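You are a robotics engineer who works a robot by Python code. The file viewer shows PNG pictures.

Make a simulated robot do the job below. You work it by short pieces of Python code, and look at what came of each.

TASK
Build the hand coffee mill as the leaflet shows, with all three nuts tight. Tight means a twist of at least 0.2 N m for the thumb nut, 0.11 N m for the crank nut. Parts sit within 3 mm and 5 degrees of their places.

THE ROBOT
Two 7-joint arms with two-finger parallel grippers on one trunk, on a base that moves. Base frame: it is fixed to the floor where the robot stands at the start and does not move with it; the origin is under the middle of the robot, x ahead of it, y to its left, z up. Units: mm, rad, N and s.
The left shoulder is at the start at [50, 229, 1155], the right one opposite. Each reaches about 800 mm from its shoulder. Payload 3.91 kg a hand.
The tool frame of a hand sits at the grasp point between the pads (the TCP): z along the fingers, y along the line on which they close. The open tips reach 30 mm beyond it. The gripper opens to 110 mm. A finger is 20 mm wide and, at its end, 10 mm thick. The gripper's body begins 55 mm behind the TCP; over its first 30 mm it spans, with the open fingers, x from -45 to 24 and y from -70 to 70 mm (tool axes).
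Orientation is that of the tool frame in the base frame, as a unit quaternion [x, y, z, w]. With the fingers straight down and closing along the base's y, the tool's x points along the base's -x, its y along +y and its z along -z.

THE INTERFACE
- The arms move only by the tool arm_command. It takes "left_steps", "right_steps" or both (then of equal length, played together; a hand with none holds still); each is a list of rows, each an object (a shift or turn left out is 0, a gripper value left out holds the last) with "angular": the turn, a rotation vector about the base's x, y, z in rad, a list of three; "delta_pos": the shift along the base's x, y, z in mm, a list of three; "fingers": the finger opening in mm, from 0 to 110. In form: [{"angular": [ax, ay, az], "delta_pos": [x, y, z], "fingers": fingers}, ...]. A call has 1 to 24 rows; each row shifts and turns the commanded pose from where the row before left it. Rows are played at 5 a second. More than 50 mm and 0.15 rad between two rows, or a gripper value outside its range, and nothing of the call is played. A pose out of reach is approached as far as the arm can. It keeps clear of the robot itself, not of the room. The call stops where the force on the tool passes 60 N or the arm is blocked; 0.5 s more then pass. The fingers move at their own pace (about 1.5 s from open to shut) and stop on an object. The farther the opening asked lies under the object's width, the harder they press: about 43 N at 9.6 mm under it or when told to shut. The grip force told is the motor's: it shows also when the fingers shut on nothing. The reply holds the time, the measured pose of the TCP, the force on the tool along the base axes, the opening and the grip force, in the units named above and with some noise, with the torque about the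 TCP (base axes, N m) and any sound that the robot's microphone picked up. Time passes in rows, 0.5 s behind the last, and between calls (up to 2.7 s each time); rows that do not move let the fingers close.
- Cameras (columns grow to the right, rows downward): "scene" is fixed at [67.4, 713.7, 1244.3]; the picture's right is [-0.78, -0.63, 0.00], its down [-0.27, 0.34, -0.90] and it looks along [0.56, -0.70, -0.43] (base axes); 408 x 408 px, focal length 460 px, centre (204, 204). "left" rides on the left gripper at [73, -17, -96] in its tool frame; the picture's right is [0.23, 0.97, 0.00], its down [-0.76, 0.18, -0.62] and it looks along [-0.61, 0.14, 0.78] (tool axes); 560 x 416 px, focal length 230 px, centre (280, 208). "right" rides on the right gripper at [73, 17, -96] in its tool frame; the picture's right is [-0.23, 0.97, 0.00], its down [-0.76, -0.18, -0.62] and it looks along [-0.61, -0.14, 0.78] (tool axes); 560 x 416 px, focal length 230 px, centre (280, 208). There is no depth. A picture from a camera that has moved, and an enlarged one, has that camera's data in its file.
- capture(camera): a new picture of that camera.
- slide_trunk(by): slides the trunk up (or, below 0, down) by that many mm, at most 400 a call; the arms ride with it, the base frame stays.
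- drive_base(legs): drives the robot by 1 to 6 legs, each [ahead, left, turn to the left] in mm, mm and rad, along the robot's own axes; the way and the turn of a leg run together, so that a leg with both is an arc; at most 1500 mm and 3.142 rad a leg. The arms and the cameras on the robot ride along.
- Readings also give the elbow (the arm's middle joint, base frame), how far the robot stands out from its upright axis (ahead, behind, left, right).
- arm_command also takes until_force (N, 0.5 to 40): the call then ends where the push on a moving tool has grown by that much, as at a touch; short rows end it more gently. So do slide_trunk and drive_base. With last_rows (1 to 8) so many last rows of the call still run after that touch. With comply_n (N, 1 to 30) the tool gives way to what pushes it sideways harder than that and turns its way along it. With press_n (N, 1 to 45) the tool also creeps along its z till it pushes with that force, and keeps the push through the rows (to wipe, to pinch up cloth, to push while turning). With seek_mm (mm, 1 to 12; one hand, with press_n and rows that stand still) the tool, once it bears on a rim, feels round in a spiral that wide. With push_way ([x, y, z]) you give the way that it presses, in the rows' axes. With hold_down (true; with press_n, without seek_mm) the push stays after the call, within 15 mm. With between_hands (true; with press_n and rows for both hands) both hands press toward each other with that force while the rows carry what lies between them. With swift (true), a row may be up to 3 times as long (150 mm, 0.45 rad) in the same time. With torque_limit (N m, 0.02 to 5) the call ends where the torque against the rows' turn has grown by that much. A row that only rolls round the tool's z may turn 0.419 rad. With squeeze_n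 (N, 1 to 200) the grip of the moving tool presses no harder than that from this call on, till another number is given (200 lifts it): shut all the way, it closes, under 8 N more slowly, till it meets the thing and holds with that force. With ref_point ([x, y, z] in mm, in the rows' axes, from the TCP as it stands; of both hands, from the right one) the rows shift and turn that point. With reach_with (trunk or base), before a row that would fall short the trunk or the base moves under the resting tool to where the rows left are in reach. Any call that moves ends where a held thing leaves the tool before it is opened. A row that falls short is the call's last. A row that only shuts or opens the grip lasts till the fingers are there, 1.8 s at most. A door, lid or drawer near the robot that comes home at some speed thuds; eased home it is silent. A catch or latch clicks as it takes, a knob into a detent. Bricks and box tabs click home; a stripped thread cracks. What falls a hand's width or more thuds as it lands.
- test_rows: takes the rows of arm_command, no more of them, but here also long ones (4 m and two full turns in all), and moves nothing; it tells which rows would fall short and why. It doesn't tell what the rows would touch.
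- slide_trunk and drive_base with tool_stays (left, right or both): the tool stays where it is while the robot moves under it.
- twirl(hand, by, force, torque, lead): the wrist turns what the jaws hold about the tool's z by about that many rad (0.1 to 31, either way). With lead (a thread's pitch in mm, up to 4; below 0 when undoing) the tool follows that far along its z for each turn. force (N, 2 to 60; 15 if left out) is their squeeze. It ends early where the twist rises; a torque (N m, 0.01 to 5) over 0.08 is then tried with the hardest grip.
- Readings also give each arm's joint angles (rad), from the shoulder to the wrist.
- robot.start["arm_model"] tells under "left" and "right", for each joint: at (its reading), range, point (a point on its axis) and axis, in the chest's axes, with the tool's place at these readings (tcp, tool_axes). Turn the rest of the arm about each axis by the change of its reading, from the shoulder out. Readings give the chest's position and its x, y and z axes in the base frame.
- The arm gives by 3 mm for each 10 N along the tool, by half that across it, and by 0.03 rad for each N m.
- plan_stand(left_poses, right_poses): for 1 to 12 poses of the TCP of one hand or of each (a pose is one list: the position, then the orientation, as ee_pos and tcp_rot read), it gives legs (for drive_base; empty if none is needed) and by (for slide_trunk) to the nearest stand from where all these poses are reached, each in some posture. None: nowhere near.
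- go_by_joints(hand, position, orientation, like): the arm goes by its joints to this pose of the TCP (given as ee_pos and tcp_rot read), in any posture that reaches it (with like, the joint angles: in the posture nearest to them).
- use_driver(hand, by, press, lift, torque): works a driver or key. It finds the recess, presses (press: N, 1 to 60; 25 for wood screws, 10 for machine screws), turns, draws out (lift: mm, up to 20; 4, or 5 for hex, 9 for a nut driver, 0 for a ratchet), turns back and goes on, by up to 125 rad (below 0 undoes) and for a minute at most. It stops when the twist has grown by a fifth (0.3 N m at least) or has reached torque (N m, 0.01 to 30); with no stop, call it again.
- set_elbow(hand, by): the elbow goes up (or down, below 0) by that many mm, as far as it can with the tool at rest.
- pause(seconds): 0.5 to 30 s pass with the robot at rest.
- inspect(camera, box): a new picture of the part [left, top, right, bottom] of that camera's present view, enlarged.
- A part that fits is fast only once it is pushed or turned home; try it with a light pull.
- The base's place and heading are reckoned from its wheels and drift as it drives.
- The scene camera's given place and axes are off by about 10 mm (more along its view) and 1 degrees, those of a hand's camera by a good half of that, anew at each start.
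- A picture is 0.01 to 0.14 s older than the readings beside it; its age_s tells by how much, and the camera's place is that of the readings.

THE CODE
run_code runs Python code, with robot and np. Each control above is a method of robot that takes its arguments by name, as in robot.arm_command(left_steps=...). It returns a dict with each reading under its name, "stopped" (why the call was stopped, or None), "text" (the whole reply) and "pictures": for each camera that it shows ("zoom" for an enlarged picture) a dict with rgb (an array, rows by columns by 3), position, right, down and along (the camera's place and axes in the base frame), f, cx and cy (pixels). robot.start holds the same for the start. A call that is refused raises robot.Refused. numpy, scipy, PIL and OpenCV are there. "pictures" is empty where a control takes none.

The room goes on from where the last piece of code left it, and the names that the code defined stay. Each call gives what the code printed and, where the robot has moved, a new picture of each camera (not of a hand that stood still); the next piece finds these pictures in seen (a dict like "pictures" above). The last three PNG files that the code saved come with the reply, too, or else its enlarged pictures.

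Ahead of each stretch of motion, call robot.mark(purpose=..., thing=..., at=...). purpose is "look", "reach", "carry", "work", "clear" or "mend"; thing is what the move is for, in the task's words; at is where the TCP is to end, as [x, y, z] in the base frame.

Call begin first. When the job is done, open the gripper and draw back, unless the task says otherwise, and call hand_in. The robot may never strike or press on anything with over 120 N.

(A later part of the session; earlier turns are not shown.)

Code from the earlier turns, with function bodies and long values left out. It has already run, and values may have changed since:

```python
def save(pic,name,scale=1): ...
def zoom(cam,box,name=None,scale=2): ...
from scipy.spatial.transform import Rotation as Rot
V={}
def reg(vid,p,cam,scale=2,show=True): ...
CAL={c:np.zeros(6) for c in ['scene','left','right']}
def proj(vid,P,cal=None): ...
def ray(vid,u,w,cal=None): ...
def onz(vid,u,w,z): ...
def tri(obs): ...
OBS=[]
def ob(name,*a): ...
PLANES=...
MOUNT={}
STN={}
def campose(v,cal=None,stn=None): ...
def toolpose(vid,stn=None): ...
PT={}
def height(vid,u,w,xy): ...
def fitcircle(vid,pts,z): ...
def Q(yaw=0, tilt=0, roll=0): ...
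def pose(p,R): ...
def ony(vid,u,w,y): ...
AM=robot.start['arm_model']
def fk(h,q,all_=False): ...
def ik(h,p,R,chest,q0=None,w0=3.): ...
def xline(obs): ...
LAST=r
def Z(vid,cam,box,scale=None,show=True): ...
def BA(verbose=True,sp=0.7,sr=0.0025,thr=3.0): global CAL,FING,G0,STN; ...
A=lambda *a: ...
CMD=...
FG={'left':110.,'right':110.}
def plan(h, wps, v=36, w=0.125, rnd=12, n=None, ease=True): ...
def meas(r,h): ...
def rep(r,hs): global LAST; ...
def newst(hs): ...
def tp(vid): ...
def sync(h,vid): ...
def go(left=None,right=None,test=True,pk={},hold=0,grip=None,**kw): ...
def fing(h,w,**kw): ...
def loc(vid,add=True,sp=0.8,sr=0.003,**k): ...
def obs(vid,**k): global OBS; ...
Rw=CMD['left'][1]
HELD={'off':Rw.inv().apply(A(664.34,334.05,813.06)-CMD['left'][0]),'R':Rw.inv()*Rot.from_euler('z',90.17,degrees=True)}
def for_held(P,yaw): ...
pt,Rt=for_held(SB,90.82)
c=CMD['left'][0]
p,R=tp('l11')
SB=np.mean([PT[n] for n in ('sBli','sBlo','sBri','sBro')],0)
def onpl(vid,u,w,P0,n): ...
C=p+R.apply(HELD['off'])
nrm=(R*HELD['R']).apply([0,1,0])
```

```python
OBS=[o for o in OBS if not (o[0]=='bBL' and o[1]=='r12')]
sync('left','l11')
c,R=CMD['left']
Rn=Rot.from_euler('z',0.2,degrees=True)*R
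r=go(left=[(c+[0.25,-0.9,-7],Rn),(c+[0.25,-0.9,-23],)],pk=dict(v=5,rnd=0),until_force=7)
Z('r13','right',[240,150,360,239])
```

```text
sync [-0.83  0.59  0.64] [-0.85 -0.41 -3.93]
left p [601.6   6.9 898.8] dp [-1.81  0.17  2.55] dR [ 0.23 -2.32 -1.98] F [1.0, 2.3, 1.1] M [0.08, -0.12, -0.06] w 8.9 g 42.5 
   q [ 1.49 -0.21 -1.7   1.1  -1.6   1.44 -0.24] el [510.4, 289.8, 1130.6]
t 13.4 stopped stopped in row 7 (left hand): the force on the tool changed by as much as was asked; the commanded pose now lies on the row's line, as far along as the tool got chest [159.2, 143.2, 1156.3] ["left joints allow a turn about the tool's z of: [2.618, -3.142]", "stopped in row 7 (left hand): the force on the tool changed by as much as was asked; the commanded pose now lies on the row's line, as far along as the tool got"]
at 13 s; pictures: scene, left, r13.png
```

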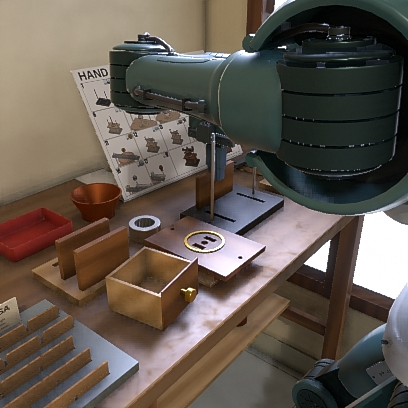

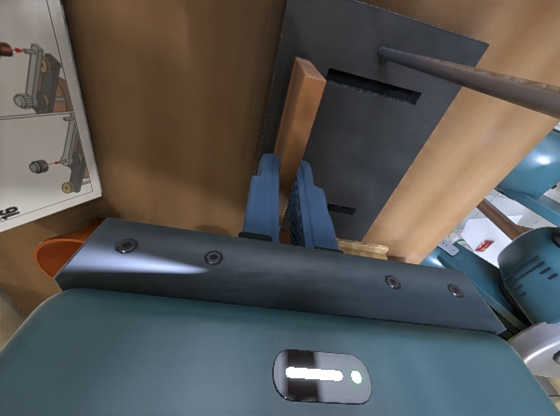

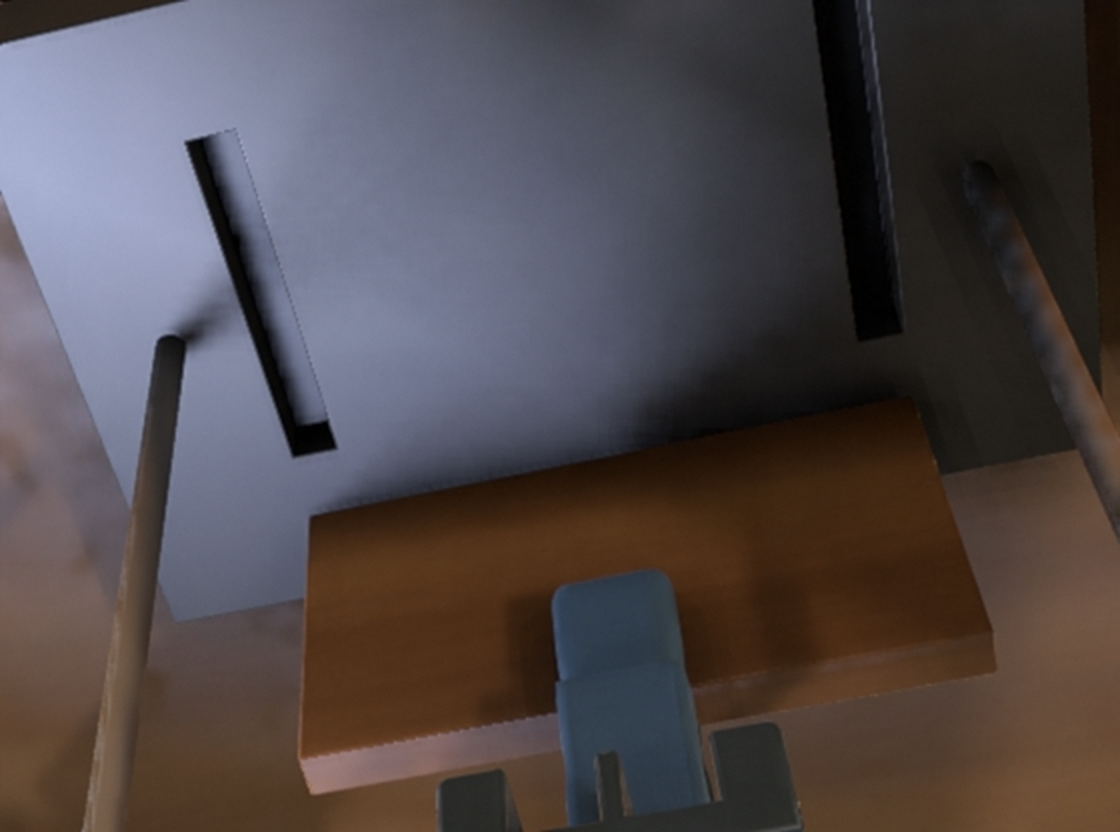

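```python
def resync(h,r=None):
    p,R=meas(r or LAST,h); CMD[h]=[p,CMD[h][1]]
def press(h,n,rows=3,**kw):
    r=robot.arm_command(**{h+'_steps':[{'delta_pos':[0,0,0]}]*rows},press_n=n,**kw); newst([h]); rep(r,[h]); resync(h,r); return r
resync('left')
robot.mark(purpose='work',thing='back wall',at=CMD['left'][0].tolist())
r=press('left',14,rows=2)
# ---- clearance model
def boxpts(c,half,yaw=0,step=5):
    g=[np.linspace(-h,h,max(2,int(2*h/step)+1)) for h in half]; P=np.stack(np.meshgrid(*g,indexing='ij'),-1).reshape(-1,3)
    P=P[(np.abs(np.abs(P)-half)<1e-6).any(1)]; return Rot.from_euler('z',yaw,degrees=True).apply(P)+c
def cylpts(xy,r0,z0,z1,r1=None,step=4):
    r1=r0 if r1 is None else r1; out=[]
    for z in np.linspace(z0,z1,max(2,int((z1-z0)/step)+1)):
        r=r0+(r1-r0)*(z-z0)/(z1-z0); a=np.linspace(0,2*np.pi,max(8,int(6.28*r/step)),endpoint=False); out.append(np.c_[xy[0]+r*np.cos(a),xy[1]+r*np.sin(a),np.full(len(a),z)])
    return np.vstack(out)
BC=np.mean([PT[n] for n in ('bFR','bFL','bBL','bBR')],0); YAW=0.85
def B(x,y,z=0): return BC+Rot.from_euler('z',YAW,degrees=True).apply([x,y,z])
print(BC,[ (n,np.round(Rot.from_euler('z',-YAW,degrees=True).apply(PT[n]-BC),1).tolist()) for n in PLANES['base']+['rodLtop']])
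OB={'rodL':cylpts(B(0,75),3,819,994),'rodR':cylpts(B(0,-75),3,819,994),'back':boxpts(B(50,0,35),A(4.5,59.5,35),YAW),'base':boxpts(B(0,0,-9),A(66,95,9),YAW,8),
 'w1':boxpts(A(574.4,333.8,848),A(4.5,49.3,35)),'w2':boxpts(A(619.4,333.9,848),A(4.5,49.3,35)),
 'deck':boxpts(A(495,179,830),A(88,58,7),0,8),'ring':cylpts([631.5,188],26,801,829),'hopper':cylpts([762,188],27,801,856,52),
 'drawer':boxpts(A(481,318,833),A(50,49,33),10.3,8),'shaft':cylpts([556,-370],4,814,925),
 'wall':boxpts(A(500,-440,1100),A(400,12,300),0,20),'table':boxpts(A(650,100,795),A(280,510,6),0,15),
 'small':np.vstack([cylpts([505,-313],16,814,845),cylpts([503,-255],15,814,852)])}
g=np.stack(np.meshgrid(np.linspace(0,1,30),np.linspace(0,1,20)),-1).reshape(-1,2)
OB['leaflet']=np.c_[770-25*g[:,0]+160*g[:,1],118-420*g[:,0],801+250*g[:,1]]
HB={'left':None,'right':None}
def handboxes(h,w):
    sg=-1 if h=='left' else 1; bx={}
    for s in (1,-1):
        bx['tip%d'%s]=(A(0,s*(w/2+5.5),17.5),A(10,5,12.5)); bx['fin%d'%s]=(A(0,s*(w/2+8.5),-17.5),A(11,8,22.5)); bx['blk%d'%s]=(A(0,s*(w/2+10),-48),A(16,11,8))
    bx['body']=(A(-10.5,0,-70),A(34.5,70,15)); bx['body2']=(A(0,0,-150),A(52,70,65)); bx['cam']=(A(78,sg*17,-106),A(24,26,24))
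    return bx
def clear(h,wps,skip=(),pk={},show=4):
    rows,_=plan(h,wps,**pk); p,R=CMD[h][0].copy(),CMD[h][1]; w=FG[h]; best={}
    for i,row in enumerate(rows):
        for k in range(3):
            p=p+np.array(row['delta_pos'])/3; R=Rot.from_rotvec(np.array(row['angular'])/3)*R; w=row.get('fingers',w)
            bx=handboxes(h,max(w,HB[h][3]) if HB[h] else w)
            for n,P in OB.items():
                if n in skip: continue
                T=R.inv().apply(P-p); T=T[np.linalg.norm(T,axis=1)<300]
                if not len(T): continue
                L=[(b,T-c,hf) for b,(c,hf) in bx.items()]
                if HB[h]: L.append(('held',HB[h][2].inv().apply(T-HB[h][0]),HB[h][1]))
                for b,D,hf in L:
                    d=np.linalg.norm(np.maximum(np.abs(D)-hf,0),axis=1).min()
                    if d<best.get((n,b),(1e9,))[0]: best[(n,b)]=(d,i)
    o=sorted(best.items(),key=lambda kv:kv[1][0]); seen_=set(); out=[]
    for (n,b),(d,i) in o:
        if n not in seen_: seen_.add(n); out.append('%s/%s %.0f@%d'%(n,b,d,i))
    print(h,len(rows),'rows;',', '.join(out[:show+2]))
def tcp_for_tip(tip,R): return np.array(tip,float)-R.apply([0,0,30])
Rg=Q(90.2,30); pg=tcp_for_tip([574.4,333.8-24,883.2-19],Rg); print(pg)
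c=CMD['left'][0]; FG['left']=30
wl=[(c+[0,0,35],),(c+[20,20,75],),([640,170,1000],Q(90,12)),(pg+[0,-10,70],Rg,34),(pg+[0,0,42],)]
clear('left',wl)
wr=[([450,-90,1065],Q(15),80),([520,-190,985],Q(35),50)]
clear('right',wr)
go(left=wl,right=wr,test='only')
```

```text
left p [601.4   6.9 898.8] dp [-0.2  0.   0. ] dR [ 0.28 -7.98 -3.39] F [1.4, 3.4, 12.7] M [0.07, -0.04, -0.01] w 8.9 g 42.5 
   q [ 1.49 -0.21 -1.7   1.1  -1.6   1.44 -0.24] el [505.2, 287.7, 1126.9]
t 14.0 stopped None chest [158.7, 144.2, 1157.0] ["left joints allow a turn about the tool's z of: [2.618, -3.142]"]
[553.36   7.68 819.31] [('bFR', [-65.8, -94.3, -0.0]), ('bFL', [-65.7, 94.7, 0.0]), ('bBL', [66.0, 94.1, -0.0]), ('bBR', [65.4, -94.6, -0.0]), ('sLbo', [30.6, 59.5, 0.0]), ('sLbi', [30.6, 50.5, 0.0]), ('sLfi', [-40.3, 50.6, 0.1]), ('sLfo', [-40.6, 59.9, 0.1]), ('sRbi', [30.7, -50.6, 0.0]), ('sRbo', [30.4, -59.6, 0.1]), ('sRfo', [-40.4, -59.7, 0.0]), ('sRfi', [-40.6, -50.3, 0.1]), ('sBlo', [54.8, 35.3, 0.1]), ('sBli', [45.6, 35.6, 0.0]), ('sBri', [45.5, -35.5, 0.1]), ('sBro', [54.6, -35.6, 0.1]), ('rodLtop', [-0.4, 75.3, 175.1])]
[574.45 294.8  890.18]
left 13 rows; back/tip-1 9@0, rodR/body2 18@0, rodL/body2 22@0, w1/tip1 22@12, w2/tip-1 22@12, drawer/tip1 37@12
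right 9 rows; rodR/body 69@8, small/tip-1 106@8, rodL/tip1 136@0, shaft/tip-1 146@8, wall/body2 151@8, base/tip1 151@8
TEST 13 every row is in reach
at 14 s; pictures: scene
```

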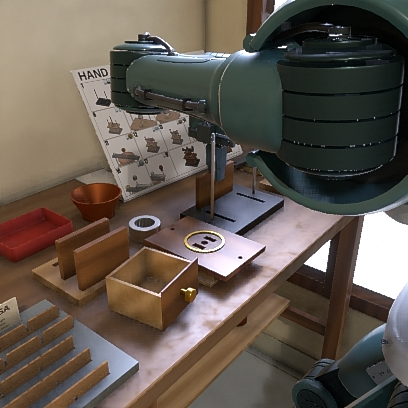

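```python
def jac(h,q):
    P,R,pts,ax=fk(h,q,True); return np.vstack([np.cross(ax,P-pts).T,ax.T*300]),P,R,pts
def armsim(h,wps,pk={},q=None,verbose=True):
    rows,_=plan(h,wps,**pk); q=np.array(LAST[h+'_joint angles'] if q is None else q,float); ch=np.array(LAST['chest position']); rg=np.array(AM[h]['range'])
    p,R=fk(h,q); R=Rot.from_matrix(R); els=[]; mq=[]
    for row in rows:
        p=p+row['delta_pos']; R=Rot.from_rotvec(row['angular'])*R
        for it in range(4):
            J,P,Rt,pts=jac(h,q); e=np.r_[p-P,300*(R*Rot.from_matrix(Rt).inv()).as_rotvec()]
            q=q+J.T@np.linalg.solve(J@J.T+np.eye(6)*1e-2,e)
        els.append(pts[3]+ch); mq.append(np.minimum(q-rg[:,0],rg[:,1]-q))
    els=np.array(els); mq=np.array(mq)
    if verbose: print(h,'q end',q,'elbow end',els[-1],'min y',els[els[:,1].argmin()],'joint margin',mq.min(0))
    return q
def swivel(h,q,dz):
    q=np.array(q,float); z0=fk(h,q,True)[2][3][2]; p,R=fk(h,q)
    for it in range(400):
        J,P,Rt,pts=jac(h,q); n=np.linalg.svd(J)[2][-1]; d=(fk(h,q+n*1e-3,True)[2][3][2]-pts[3][2])/1e-3
        e=z0+dz-pts[3][2]
        if abs(e)<0.5: break
        q=q+n*np.clip(e/d,-.02,.02)+np.linalg.pinv(J)@np.r_[p-P,300*Rot.from_matrix(R@Rt.T).as_rotvec()]
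    return q
def vis(h,p,R,pts):
    t,Rm=MOUNT[h]; c=np.array(p)+R.apply(t); Rc=R.as_matrix()@Rm; q=(np.array(pts)-c)@Rc; return q[...,:2]/q[...,2:]*229.6+[280,208]
armsim('left',wl)
wr=[([440,-110,1065],Q(20,5),80),([535,-215,985],Q(50,18),44)]
armsim('right',wr)
q2=swivel('right',LAST['right_joint angles'],160); print(q2,fk('right',q2,True)[2][3]+LAST['chest position'])
q3=armsim('right',wr,q=q2)
clear('right',wr)
print(vis('right',*wr[-1][:2],[PT['sRfo'],PT['sRbo'],PT['sLfi'],PT['sLbi'],PT['bushA'],B(0,-75,175),B(0,75,175),B(0,0,80)]))
sv=CMD['right']; CMD['right']=[A(535,-215,985),Q(50,18)]
armsim('right',[([433,-372,850],Q(0,0))],q=q3); armsim('right',[([433,-372,850],Q(-90,15))],q=q3); armsim('right',[([553,83,1030],Q(0))],q=q3); armsim('right',[([553,8,1100],Q(0))],q=q3); armsim('right',[([683,-258,850],Q(-90))],q=q3)
CMD['right']=sv
```

```text
left q end [ 1.67  0.41 -1.88  1.81 -1.64  1.8  -0.19] elbow end [ 499.91  478.85 1180.12] min y [ 507.16  289.85 1135.21] joint margin [1.25 0.19 0.69 0.71 1.22 0.17 2.65]
right q end [ 0.71  1.58 -0.68  2.11 -1.45  1.29 -3.49] elbow end [ 227.23 -394.89 1159.29] min y [ 227.11 -394.89 1159.8 ] joint margin [ 1.57  0.99  1.65  0.02  1.39 -0.01 -0.49]
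[ 2.21  0.81 -1.74  2.46 -1.06  1.44 -1.57] [ 393.18 -296.2  1290.34]
right q end [ 1.97  1.58 -1.94  2.11 -1.45  1.3  -3.49] elbow end [ 227.3  -394.89 1157.1 ] min y [ 227.23 -394.9  1157.49] joint margin [ 0.76  0.99  0.63  0.02  1.39  0.38 -0.49]
right 10 rows; wall/body2 80@9, rodR/tip1 91@6, small/tip-1 109@9, shaft/body 129@9, rodL/tip1 137@0, table/tip-1 152@9
[[383.71 127.66]
 [340.5  162.32]
 [424.97 162.26]
 [383.24 187.69]
 [290.46 104.22]
 [397.05 273.76]
 [461.1  290.13]
 [401.83 209.78]]
right q end [ 1.79  1.84 -2.13  1.93 -1.75  1.27 -3.01] elbow end [ 145.52 -387.94 1132.16] min y [ 206.17 -395.31 1147.9 ] joint margin [ 1.01  0.72  0.44  0.39  1.11  0.68 -0.47]
right q end [ 1.85  1.82 -2.23  2.06 -2.08  1.35 -1.2 ] elbow end [ 154.17 -389.31 1128.63] min y [ 214.28 -395.35 1151.44] joint margin [ 1.    0.72  0.34  0.26  0.77  0.65 -0.45]
right q end [ 1.98  0.45 -1.83  1.9  -1.24  1.39 -1.77] elbow end [ 474.31 -202.68 1266.82] min y [ 235.3  -394.29 1160.5 ] joint margin [ 0.98  0.85  0.63  0.29  1.36  0.61 -0.41]
right q end [ 2.13  0.68 -1.8   1.93 -1.12  1.55 -1.94] elbow end [ 426.02 -264.18 1287.76] min y [ 234.82 -394.33 1160.58] joint margin [ 0.84  1.02  0.64  0.33  1.4   0.46 -0.41]
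right q end [ 1.62  0.92 -2.05  1.26 -1.4   1.16 -1.27] elbow end [ 411.71 -319.94 1157.28] min y [ 229.05 -394.78 1157.66] joint margin [ 1.    1.    0.5   0.41  1.24  0.71 -0.45]
at 14 s; pictures: none, as the robot has not moved
```

```python
wr=[([480,-120,1060],Q(3,5),80),([560,-205,990],Q(8,12),44)]
armsim('right',wr); clear('right',wr)
print(vis('right',*wr[-1][:2],[PT['sRfo'],PT['sRbo'],PT['sLfi'],PT['sLbi'],PT['bushA'],B(0,-75,175),B(0,75,175),B(0,0,80)]))
wr=[([480,-120,1060],Q(3,5),80),([530,-205,990],Q(8,12),44)]
armsim('right',wr); clear('right',wr)
print(vis('right',*wr[-1][:2],[PT['sRfo'],PT['sRbo'],PT['sLfi'],PT['sLbi'],PT['bushA'],B(0,-75,175),B(0,75,175),B(0,0,80)]))
```

```text
right q end [ 0.93  1.36 -0.8   2.11 -1.72  1.58 -2.59] elbow end [ 281.18 -384.64 1120.32] min y [ 281.18 -384.64 1120.32] joint margin [ 1.56  1.11  1.64  0.05  1.14 -0.01  0.41]
right 10 rows; rodR/tip1 52@6, small/tip-1 116@9, rodL/tip1 129@1, shaft/tip-1 133@9, back/tip1 140@7, wall/body2 141@9
[[449.07  -3.92]
 [418.18  85.51]
 [590.1  -23.37]
 [526.18  72.46]
 [306.13  69.03]
 [567.26 179.13]
 [921.35 143.49]
 [564.93  78.35]]
right q end [ 0.89  1.47 -0.79  2.22 -1.67  1.52 -2.56] elbow end [ 252.89 -391.78 1139.26] min y [ 252.89 -391.78 1139.26] joint margin [ 1.57  1.1   1.64  0.05  1.19 -0.01  0.44]
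right 9 rows; rodR/tip1 58@5, small/tip-1 108@8, rodL/tip1 129@1, shaft/tip-1 135@8, wall/body2 142@8, back/tip1 150@6
[[433.51  39.61]
 [408.45 112.47]
 [558.52  23.38]
 [506.78 101.08]
 [306.06  99.95]
 [521.69 217.24]
 [808.21 190.27]
 [533.42 117.17]]
at 14 s; pictures: none, as the robot has not moved
```

```python
wr=[([490,-115,1065],Q(4,0),80),([570,-192,1010],Q(8,0),44)]
armsim('right',wr); clear('right',wr)
print(vis('right',*wr[-1][:2],[PT['sRfo'],PT['sRbo'],PT['sLfi'],PT['sLbi'],PT['bushA']]))
robot.mark(purpose='clear',thing='back wall',at=(CMD['left'][0]+[0,0,35]).tolist())
r=fing('left',30)
robot.mark(purpose='reach',thing='first side wall',at=pg.tolist())
r=go(left=wl,right=wr)
Z('l12','left',[130,0,430,230]); Z('s13','scene',[40,110,200,270])
for n in PLANES['walls'][:8]+PLANES['rack']: print(n,proj('l12',PT[n]))
```

```text
right q end [ 1.09  1.15 -0.84  1.94 -1.65  1.91 -2.57] elbow end [ 340.13 -361.02 1102.86] min y [ 340.16 -361.21 1103.93] joint margin [ 1.57  1.11  1.64  0.06  1.21 -0.04  0.43]
right 9 rows; rodR/tip1 45@5, rodL/tip1 127@1, small/tip-1 139@8, back/tip1 141@7, shaft/tip-1 151@8, wall/body2 160@8
[[414.75  33.53]
 [399.38 108.25]
 [533.2   18.58]
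 [497.54  97.87]
 [297.27  91.6 ]]
left p [601.5   6.5 899.1] dp [ 0.1 -0.4  0.3] dR [ 3.09 -5.13 -3.39] F [-0.2, -0.1, 0.4] M [0.01, -0.03, -0.03] w 29.9 g 0.0 
   q [ 1.49 -0.21 -1.7   1.1  -1.6   1.44 -0.24] el [505.2, 287.7, 1126.9]
t 15.4 stopped None chest [157.9, 142.8, 1156.5] ["left joints allow a turn about the tool's z of: [2.618, -3.142]"]
left p [573.5 291.8 924.5] dp [-0.95 -3.   -7.68] dR [-3.13  5.63  8.26] F [0.7, 0.4, 0.9] M [0.03, 0.03, 0.0] w 33.9 g 0.1 
   q [ 1.73  0.38 -1.98  1.8  -1.59  1.71 -0.17] el [502.4, 471.3, 1196.4]
right p [ 568.1 -191.5 1011.2] dp [-1.9  0.5  1.2] dR [ 0.    0.   -1.57] F [-0.3, -0.5, 0.7] M [0.0, 0.0, 0.02] w 44.2 g 0.0 
   q [ 1.38  1.22 -1.21  1.94 -1.56  1.77 -2.56] el [337.6, -369.1, 1141.2]
t 18.7 stopped None chest [159.8, 143.6, 1157.7] ["left joints allow a turn about the tool's z of: [2.793, -3.142]", "right joints allow a turn about the tool's z of: [5.411, -0.349]"]
w1FR [626.07 472.5 ]
w1BR [570.91 461.21]
w1FL [527.4  712.04]
w1BL [493.63 706.6 ]
w2FR [346.23 410.1 ]
w2BR [285.24 396.15]
w2FL [358.01 681.88]
w2BL [323.35 675.96]
rackFL [580.83 541.75]
rackBR [  -3.29 -115.47]
rackFR [745.43 111.28]
at 19 s; pictures: scene, right, left, l12.png, s13.png
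```

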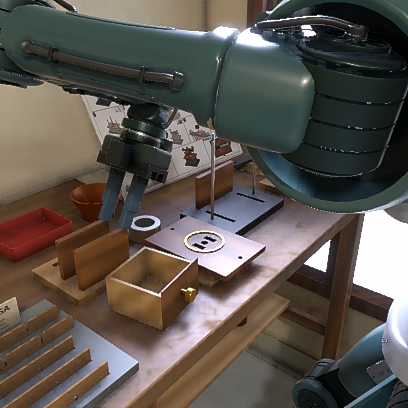

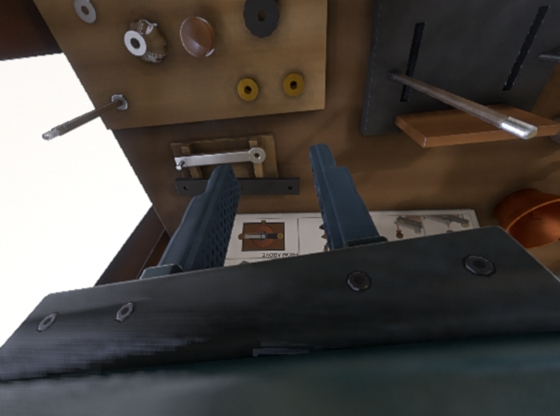

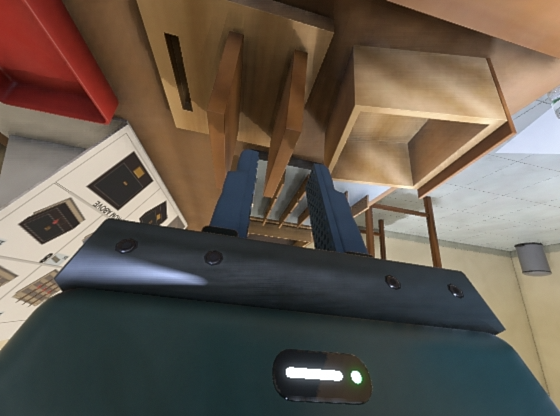

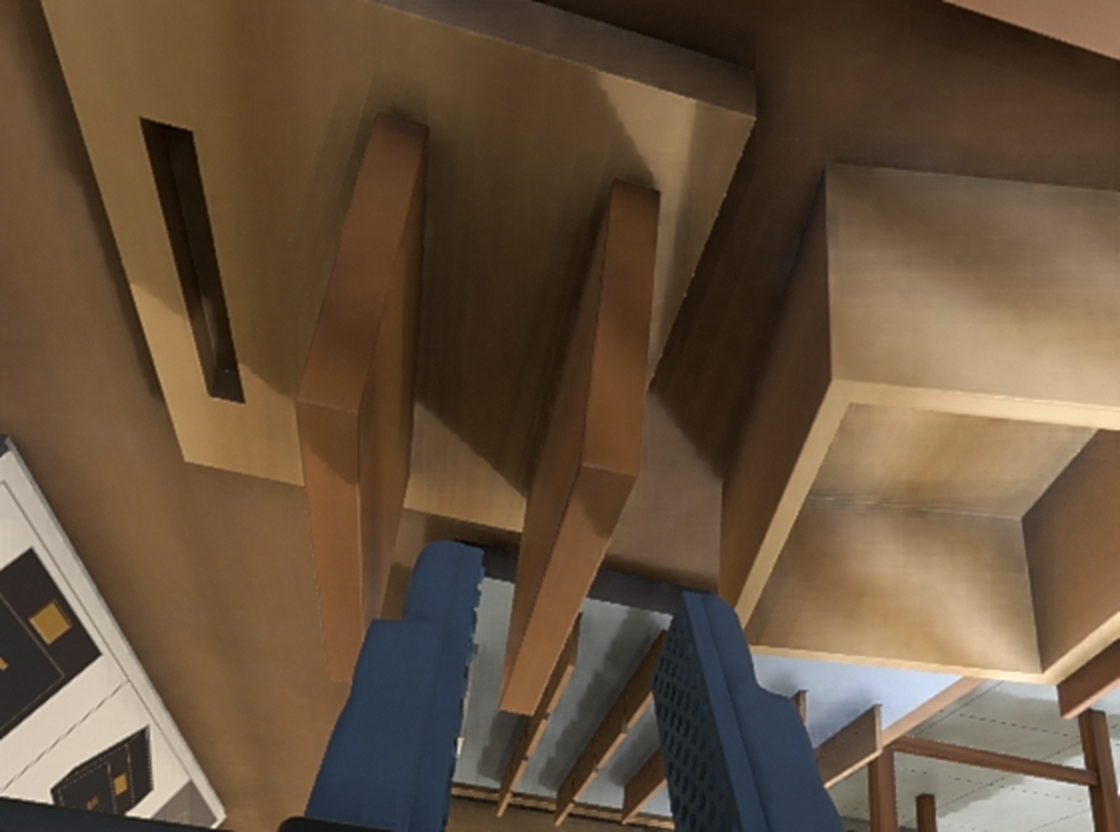

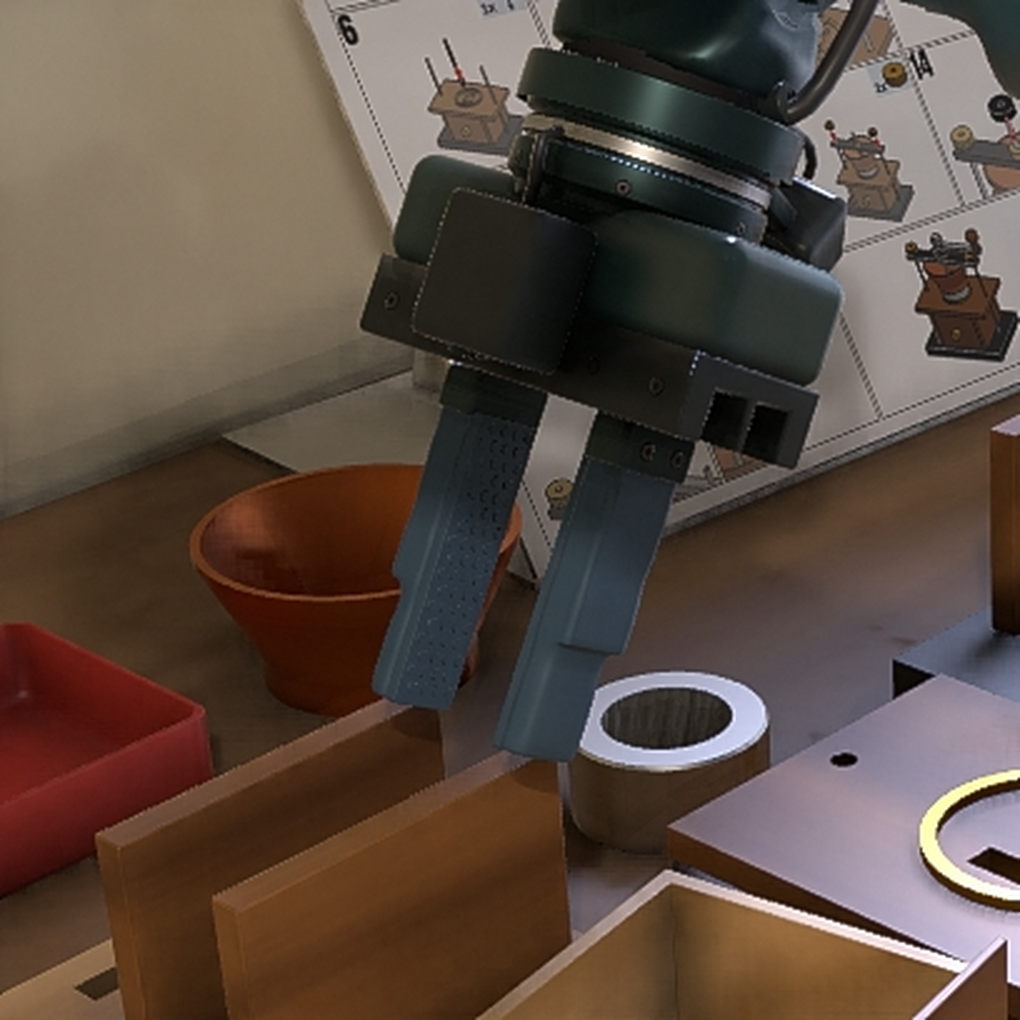

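```python
p,R=loc('l12',w1FR=(638,474),w1BR=(582,465),w1FL=(533,717),w1BL=(499,711),w2FR=(357,410),w2BR=(297,400),w2BL=(330,679),rackFR=(755,117),wBR=(833,377))
sd=BA(verbose=False); p,R=tp('l12'); print(STN[V['l12']['st']]*[1,1,1,1e3,1e3,1e3],p,CAL['left'][:3],np.degrees(CAL['left'][3:]))
def wallpose(k):
    W=np.array([PT['w'+k+s] for s in ('FR','BR','FL','BL')]); d=W[2:].mean(0)-W[:2].mean(0); return W.mean(0),np.degrees(np.arctan2(d[1],d[0]))
print(wallpose('1'),wallpose('2'),PT['rackFR'])
print([onz('l12',*uv,PT['rackFR'][2]) for uv in ((660,192),(612,180),(428,127),(377,113))])
print([onz('l12',*uv,PT['rackFR'][2]) for uv in ((139,117),(192,130),(210,398),(245,403))])
```

```text
loc [1.46 0.67 0.18] [-4.42 -2.37 -0.56] res {'w2FR': [0.3, 2.7]}
 tool [574.59 292.73 923.7 ] vs cmd [ 0.14 -2.07 -8.48] [-7.29  4.14  4.42]
[ 1.19  0.47  0.07 -3.55 -1.4  -0.16] [574.23 292.56 923.7 ] [-2.4   3.91 -4.86] [-0.1   0.07  0.39]
(array([574.08, 333.44, 883.06]), np.float64(90.28208447317465)) (array([619.03, 333.54, 883.04]), np.float64(90.08878128392949)) [557.64 267.49 813.03]
[array([569.69, 284.76, 813.03]), array([579.29, 285.07, 813.03]), array([614.89, 284.96, 813.03]), array([624.33, 285.06, 813.03])]
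[array([669.35, 298.01, 813.03]), array([659.59, 297.73, 813.03]), array([668.79, 369.94, 813.03]), array([659.48, 368.82, 813.03])]
at 19 s; pictures: none, as the robot has not moved
```

```python
sync('left','l12')
pg=tcp_for_tip([574.35,333.7-24,883.05-19],Rg)
r=go(left=[(pg,Rg,24)],pk=dict(v=16),hold=1,grip=0)
Z('l13','left',[130,0,430,230])
for n in PLANES['walls'][:8]+PLANES['rack']+['wBR']: print(n,proj('l13',PT[n]))
```

```text
sync [-0.22 -2.24 -8.48] [-6.42  5.11  4.82]
left p [574.2 295.2 892. ] dp [-0.2   0.5   1.97] dR [ 1.34 -1.36 -3.86] F [0.5, 0.0, -1.2] M [0.03, 0.0, -0.02] w 9.3 g 43.1 
   q [ 1.67  0.36 -2.02  1.78 -1.65  1.67 -0.16] el [505.7, 462.6, 1180.5]
t 20.6 stopped None chest [159.8, 143.7, 1157.7] ["left joints allow a turn about the tool's z of: [2.793, -3.142]"]
w1FR [628.88 637.26]
w1BR [566.49 626.59]
w1FL [525.2  821.61]
w1BL [488.97 816.2 ]
w2FR [312.11 575.61]
w2BR [243.45 562.6 ]
w2FL [343.93 792.11]
w2BL [306.93 786.3 ]
rackFL [584.79 622.53]
rackBR [-77.34 -17.25]
rackFR [765.02 218.18]
wBR [850.32 515.09]
at 21 s; pictures: scene, left, l13.png
```

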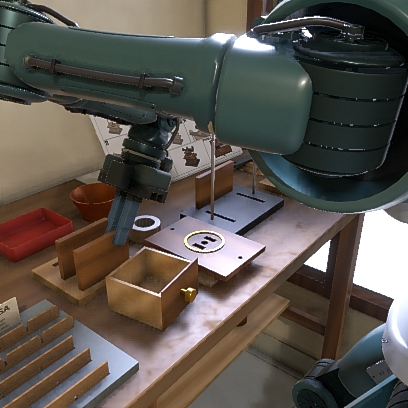

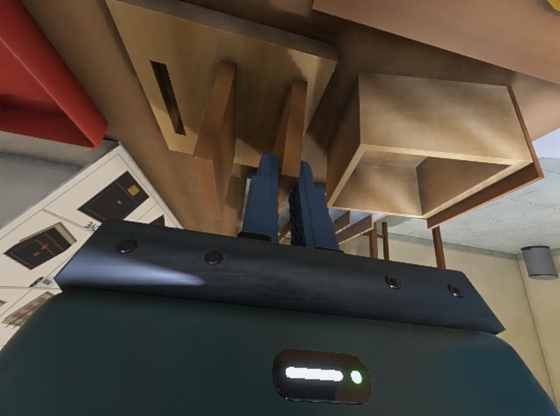

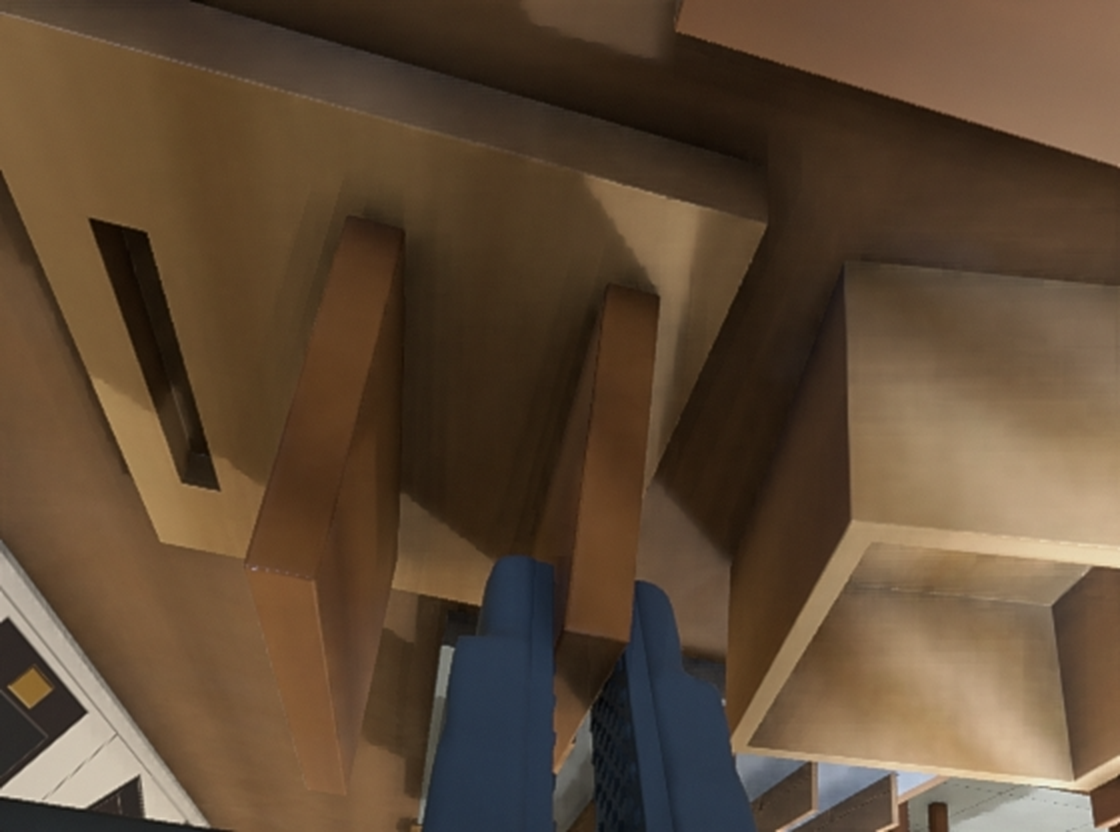

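```python
p,R=loc('l13',w2FR=(315,579),w2BR=(245,565),w2FL=(346,794),w2BL=(307,789),rackFR=(768,223),wBR=(853,519))
sync('left','l13')
zr=PT['rackFR'][2]
print(onz('l13',630,642,883.05),onz('l13',566,631,883.05),onz('l13',660,295,zr),onz('l13',609,283,zr))
Rw=CMD['left'][1]
HELD={'off':Rw.inv().apply(A(574.35,333.7,zr)-CMD['left'][0]),'R':Rw.inv()*Rot.from_euler('z',90.2,degrees=True)}
HB['left']=(Rw.inv().apply(A(574.35,333.7,zr+31)-CMD['left'][0]),A(49.3,4.5,39),HELD['R'],9)
BC=np.mean([PT[n] for n in ('bFR','bFL','bBL','bBR')],0)
SR=np.mean([PT[n] for n in ('sRbi','sRbo','sRfi','sRfo')],0); SL=np.mean([PT[n] for n in ('sLbi','sLbo','sLfi','sLfo')],0); print(SR,SL)
pt,Rt=for_held(SR,YAW); print(pt)
OB.pop('w1'); c=CMD['left'][0]
wl=[(c+[0,0,30],),(c+[-12,-20,75],),([490,170,1010],Q(48,30)),([462,50,1000],Q(12,30)),(pt+[-14,10,60],Rt),(pt+[0,0,19],)]
pk=dict(v=[18,30,42,42,36,18],rnd=10)
clear('left',wl,pk=pk); armsim('left',wl,pk=pk); go(left=wl,pk=pk,test='only')
```

```text
loc [ 0.33  0.02 -0.3 ] [-1.31 -1.99  0.45] res {}
 tool [574.68 295.42 891.42] vs cmd [0.28 0.72 1.39] [ 3.75 -2.33 -3.  ]
sync [0.28 0.72 1.39] [ 3.75 -2.33 -3.  ]
[569.84 284.36 883.05] [579.21 284.85 883.05] [569.99 284.74 813.03] [579.2  285.   813.03]
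[549.02 -47.63 819.35] [547.4   62.5  819.34]
[510.75 -48.39 897.74]
left 22 rows; rodL/held 0@15, back/held 1@21, table/held 7@0, base/held 11@21, rodR/held 12@21, w2/fin-1 19@0
left q end [ 1.7  -0.43 -1.9   1.49 -1.92  1.4  -1.11] elbow end [ 481.49  224.96 1186.96] min y [ 481.49  224.96 1186.96] joint margin [ 1.08 -0.03  0.55  0.46  0.94  0.22  1.89]
TEST 22 every row is in reach
at 21 s; pictures: scene
```

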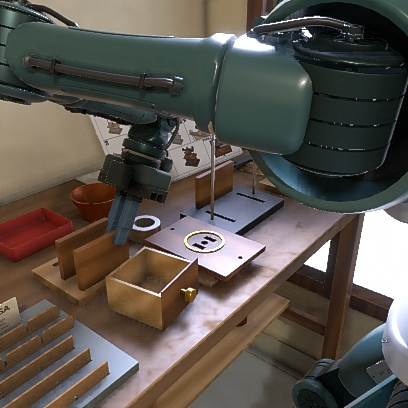

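```python
wl=[(c+[0,0,30],),(c+[-14,-22,70],),([500,160,995],Q(72,30)),([468,10,990],Q(42,30)),(pt+[-20,0,52],Rt),(pt+[-4,0,18],)]
pk=dict(v=[18,32,44,44,36,18],rnd=10,w=0.135)
clear('left',wl,pk=pk); armsim('left',wl,pk=pk); go(left=wl,pk=pk,test='only')
```

```text
left 20 rows; rodL/cam 4@5, back/held 5@19, table/held 6@0, base/held 10@19, rodR/held 12@19, drawer/held 16@4
left q end [ 1.72 -0.45 -1.91  1.5  -1.9   1.39 -1.09] elbow end [ 479.46  222.24 1191.54] min y [ 479.46  222.24 1191.54] joint margin [ 1.14 -0.04  0.55  0.64  0.96  0.18  1.91]
TEST 20 every row is in reach
at 21 s; pictures: scene
```

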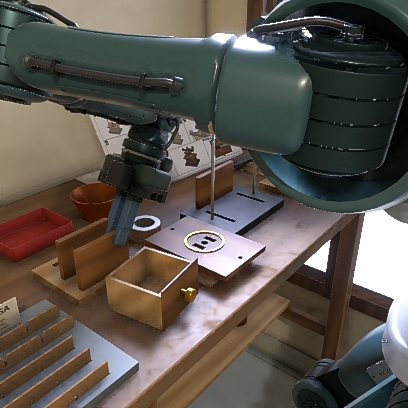

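```python
wl=[(c+[0,0,30],),(c+[-20,-8,88],),([495,175,1015],Q(66,30)),([466,10,995],Q(40,30)),(pt+[-20,0,52],Rt),(pt+[-4,0,18],)]
clear('left',wl,pk=pk,show=6); go(left=wl,pk=pk,test='only')
```

```text
left 20 rows; back/held 5@19, table/held 7@0, base/held 10@19, rodR/held 12@19, rodL/held 13@11, w2/fin-1 19@0, drawer/held 20@3, deck/held 46@2
TEST 20 every row is in reach
at 21 s; pictures: scene
```

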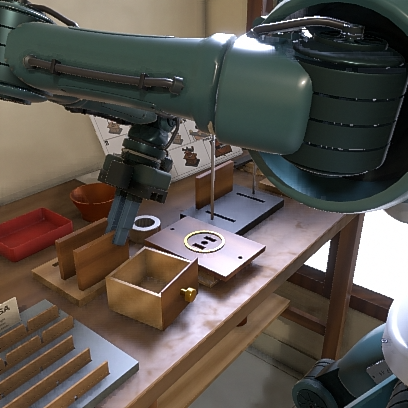

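```python
wl=[(c+[0,0,30],),(c+[-20,-8,88],),([488,175,1015],Q(66,30)),([457,8,995],Q(40,30)),(pt+[-20,0,52],Rt),(pt+[-4,0,18],)]
clear('left',wl,pk=pk,show=6)
robot.mark(purpose='carry',thing='first side wall',at=pt.tolist())
r=go(left=wl,pk=pk)
Z('l14','left',[150,0,450,230]); newst(['right']); Z('r14','right',[350,0,560,156])
```

```text
left 20 rows; back/held 5@19, table/held 7@0, base/held 10@19, rodR/held 12@19, w2/fin-1 19@0, drawer/held 20@3, rodL/held 21@11, deck/held 46@2
left p [506.3 -47.2 915.7] dp [-0.45  1.19 -0.04] dR [2.02 1.53 4.65] F [0.2, 1.1, -0.1] M [0.01, 0.03, 0.01] w 9.2 g 42.7 
   q [ 1.45 -0.38 -1.74  1.5  -2.17  1.63 -1.21] el [488.6, 236.0, 1122.3]
t 25.5 stopped None chest [159.8, 143.7, 1157.7] ["left joints allow a turn about the tool's z of: [1.745, -2.269]"]
at 25 s; pictures: scene, left, l14.png, r14.png
```

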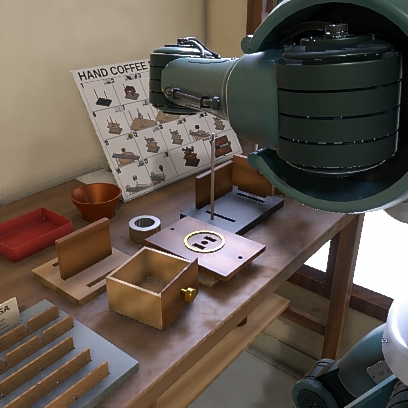

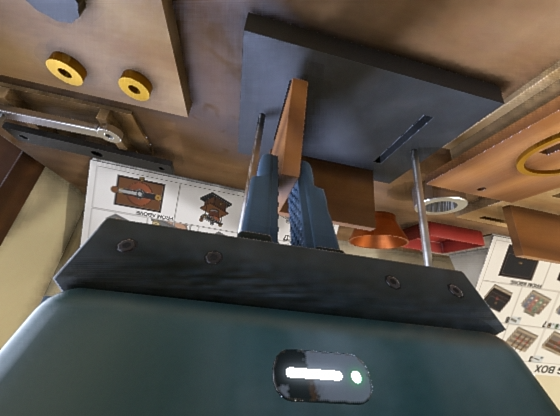

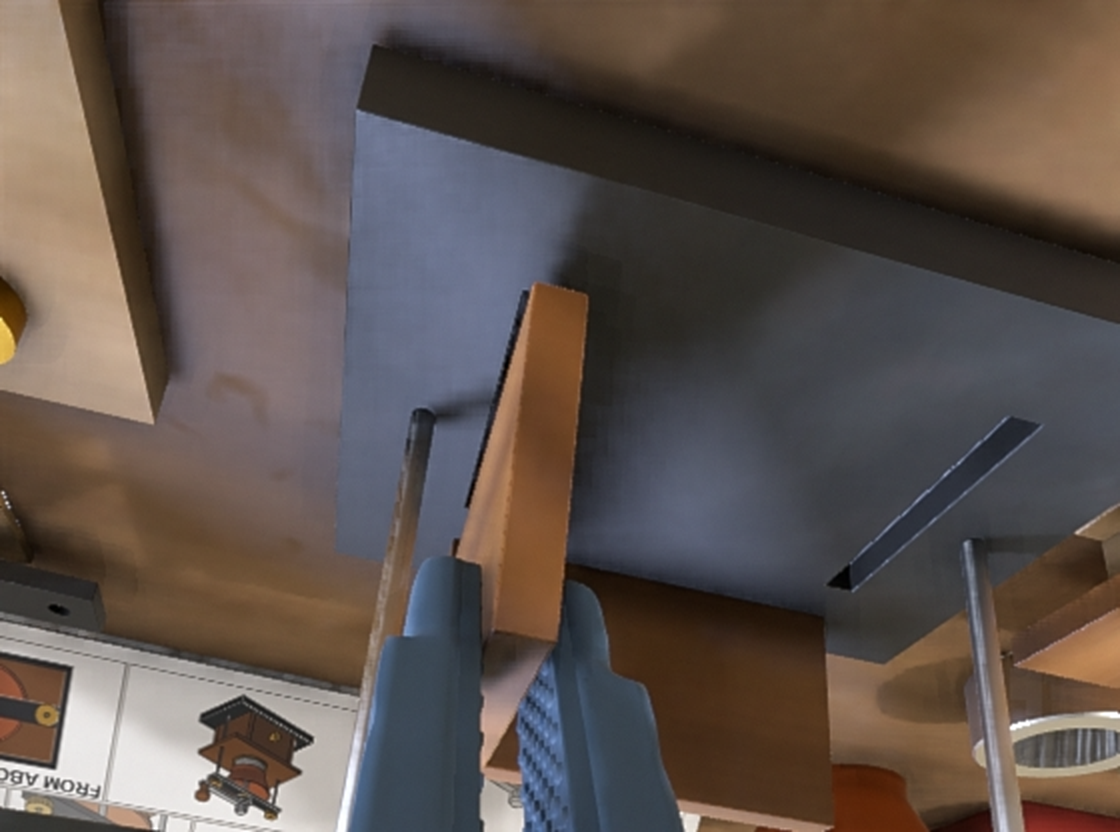

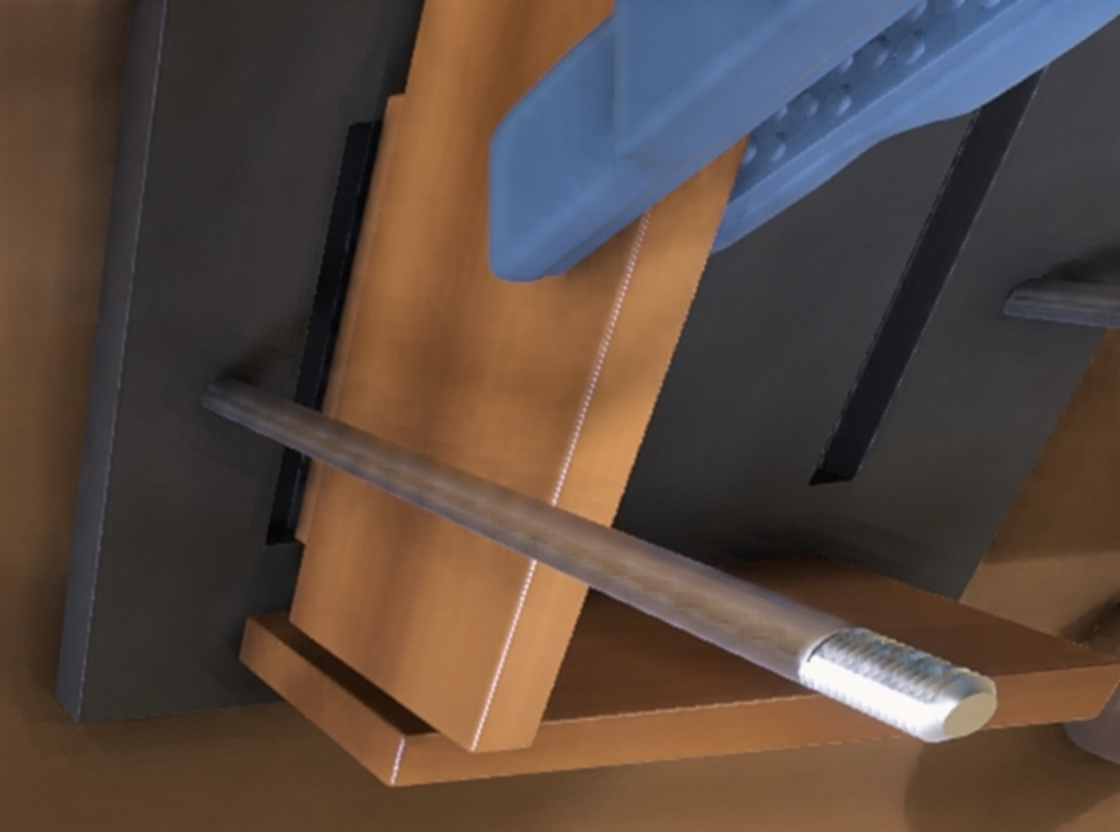

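```python
obs('l14',bFR=(357,109),bFRlow=(374,44),bBR=(336,552),bBL=(884,664),sLfi=(1008,416),sLfo=(1043,425),sLbo=(853,591),sLbi=(826,586),sRfo=(524,291),sRbo=(465,506))
obs('r14',sRfo=(349,124),sRbo=(266,545),bBR=(78,722),sLbi=(808,486),sLbo=(853,481),rodRtop=(967,716)); obs('s5',rodRtop=(492,435))
sd=BA()
p,R=tp('l14'); print('tool',p,p-CMD['left'][0],(R*CMD['left'][1].inv()).as_rotvec()*1000)
C=p+R.apply(HELD['off']); RH=R*HELD['R']; print('held centre',C,RH.as_euler('xyz',degrees=True))
SR=np.mean([PT[n] for n in ('sRbi','sRbo','sRfi','sRfo')],0); print('slot',SR,PT['sRfo'],PT['sRbo'])
nrm=RH.apply([0,1,0])
for uv in ((389,97),(296,538),(290,620),(473,752)): print(uv,onpl('r14',*uv,C-4.4*nrm,nrm))
print(onz('r14',473,752,C[2]+70),onz('r14',532,746,C[2]+70),onz('l14',535,282,C[2]),onz('l14',588,294,C[2]))
print('back wall',onz('r14',402,737,SR[2]+70),onz('r14',392,786,SR[2]+70),onz('r14',247,617,SR[2]),PT['rodRtop'],PT['rodLtop'])
```

```text
cost 121.8765410886655 696 285
  big ('w1BL', 'l9', 883, 720) [-3.12 -0.57]
  big ('sRbi', 'l11', 675, 266) [-2.19  3.28]
scene [-0.02 -3.27 -0.03] [-0.62  0.04 -0.19] sd [1.15 0.9  1.24] [0.05 0.08 0.05]
left [-2.38  3.9  -4.86] [-0.1   0.06  0.39] sd [0.26 0.38 0.48] [0.08 0.08 0.08]
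right [4.36 2.88 9.84] [ 0.18 -0.14  0.09] sd [0.3  0.4  0.53] [0.11 0.1  0.06]
L0 [1.47 3.33 0.34] [ 0.85 -1.24 -0.46]
L1 [-0.81 -0.58  0.34] [-0.77  1.05 -0.67]
L10 [ 0.23 -0.01 -0.18] [-1.04 -1.53  0.54]
L11 [ 0.33  0.24 -0.63] [ 0.1  -0.18 -0.44]
L2 [-0.11 -0.35 -0.1 ] [ 0.14  1.07 -2.65]
L3 [-0.85  0.13  0.2 ] [1.39 1.39 0.77]
L4 [0.65 0.04 0.48] [ 1.24 -0.29 -1.44]
L9 [1.06 0.42 0.17] [-3.2  -1.02 -0.35]
R0 [1.73 2.97 0.52] [-0.45 -2.38 -0.43]
R1 [-0.41  0.13 -0.88] [-0.68  1.37 -0.07]
R12 [ 0.05 -0.09  0.04] [0.05 0.16 1.61]
R5 [-0.13 -0.01 -0.44] [-0.12  2.32  0.16]
finger [ 9.71  0.74 30.17] G0 [ 1.58  3.13 -0.01]
tool [506.42 -48.38 916.6 ] [-0.33  0.01  0.86] [ 1.71 -2.53  1.86]
held centre [544.89 -47.41 838.3 ] [ 0.1  -0.15  0.96]
slot [548.76 -47.57 819.54] [513.47 -52.7  819.52] [584.17 -51.54 819.56]
(389, 97) [509.97 -52.38 831.37]
(296, 538) [579.82 -51.21 831.81]
(290, 620) [594.65 -50.97 836.82]
(473, 752) [594.44 -51.1  907.47]
[594.05 -51.66 908.3 ] [593.89 -42.48 908.3 ] [496.04 -53.22 838.3 ] [495.56 -43.7  838.3 ]
back wall [598.88 -52.43 889.54] [608.15 -51.51 889.54] [599.07 -52.09 819.54] [554.2  -67.41 994.28] [551.6   82.74 994.48]
at 25 s; pictures: none, as the robot has not moved
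```

```python
sync('left','l14')
c,R=CMD['left']; z0=LAST['left_ee_pos'][2]
Rn=Rot.from_euler('xyz',[-0.1,0.15,-0.08],degrees=True)*R
d=A(3.85,-0.2,0)+R.apply(HELD['off'])-Rn.apply(HELD['off']); print(d)
r=go(left=[(c+d+[0,0,-6],Rn),(c+d+[0,0,-24],)],pk=dict(v=5,rnd=0),until_force=10)
print('sank',z0-r['left_ee_pos'][2])
Z('r15','right',[350,0,560,156])
```

```text
sync [-0.33  0.01  0.86] [ 1.71 -2.53  1.86]
[ 4.05 -0.01  0.1 ]
left p [509.8 -48.8 897.8] dp [-0.67 -0.41  5.1 ] dR [ 0.14 -1.02  3.68] F [1.0, 0.4, 1.2] M [0.05, 0.02, -0.02] w 9.2 g 43.1 
   q [ 1.42 -0.39 -1.78  1.47 -2.19  1.59 -1.2 ] el [486.1, 237.6, 1113.6]
t 27.6 stopped stopped in row 7 (left hand): the force on the tool changed by as much as was asked; the commanded pose now lies on the row's line, as far along as the tool got chest [159.8, 143.8, 1157.6] ["left joints allow a turn about the tool's z of: [1.745, -2.443]", "stopped in row 7 (left hand): the force on the tool changed by as much as was asked; the commanded pose now lies on the row's line, as far along as the tool got"]
sank 17.90000000000009
at 28 s; pictures: scene, left, r15.png
```

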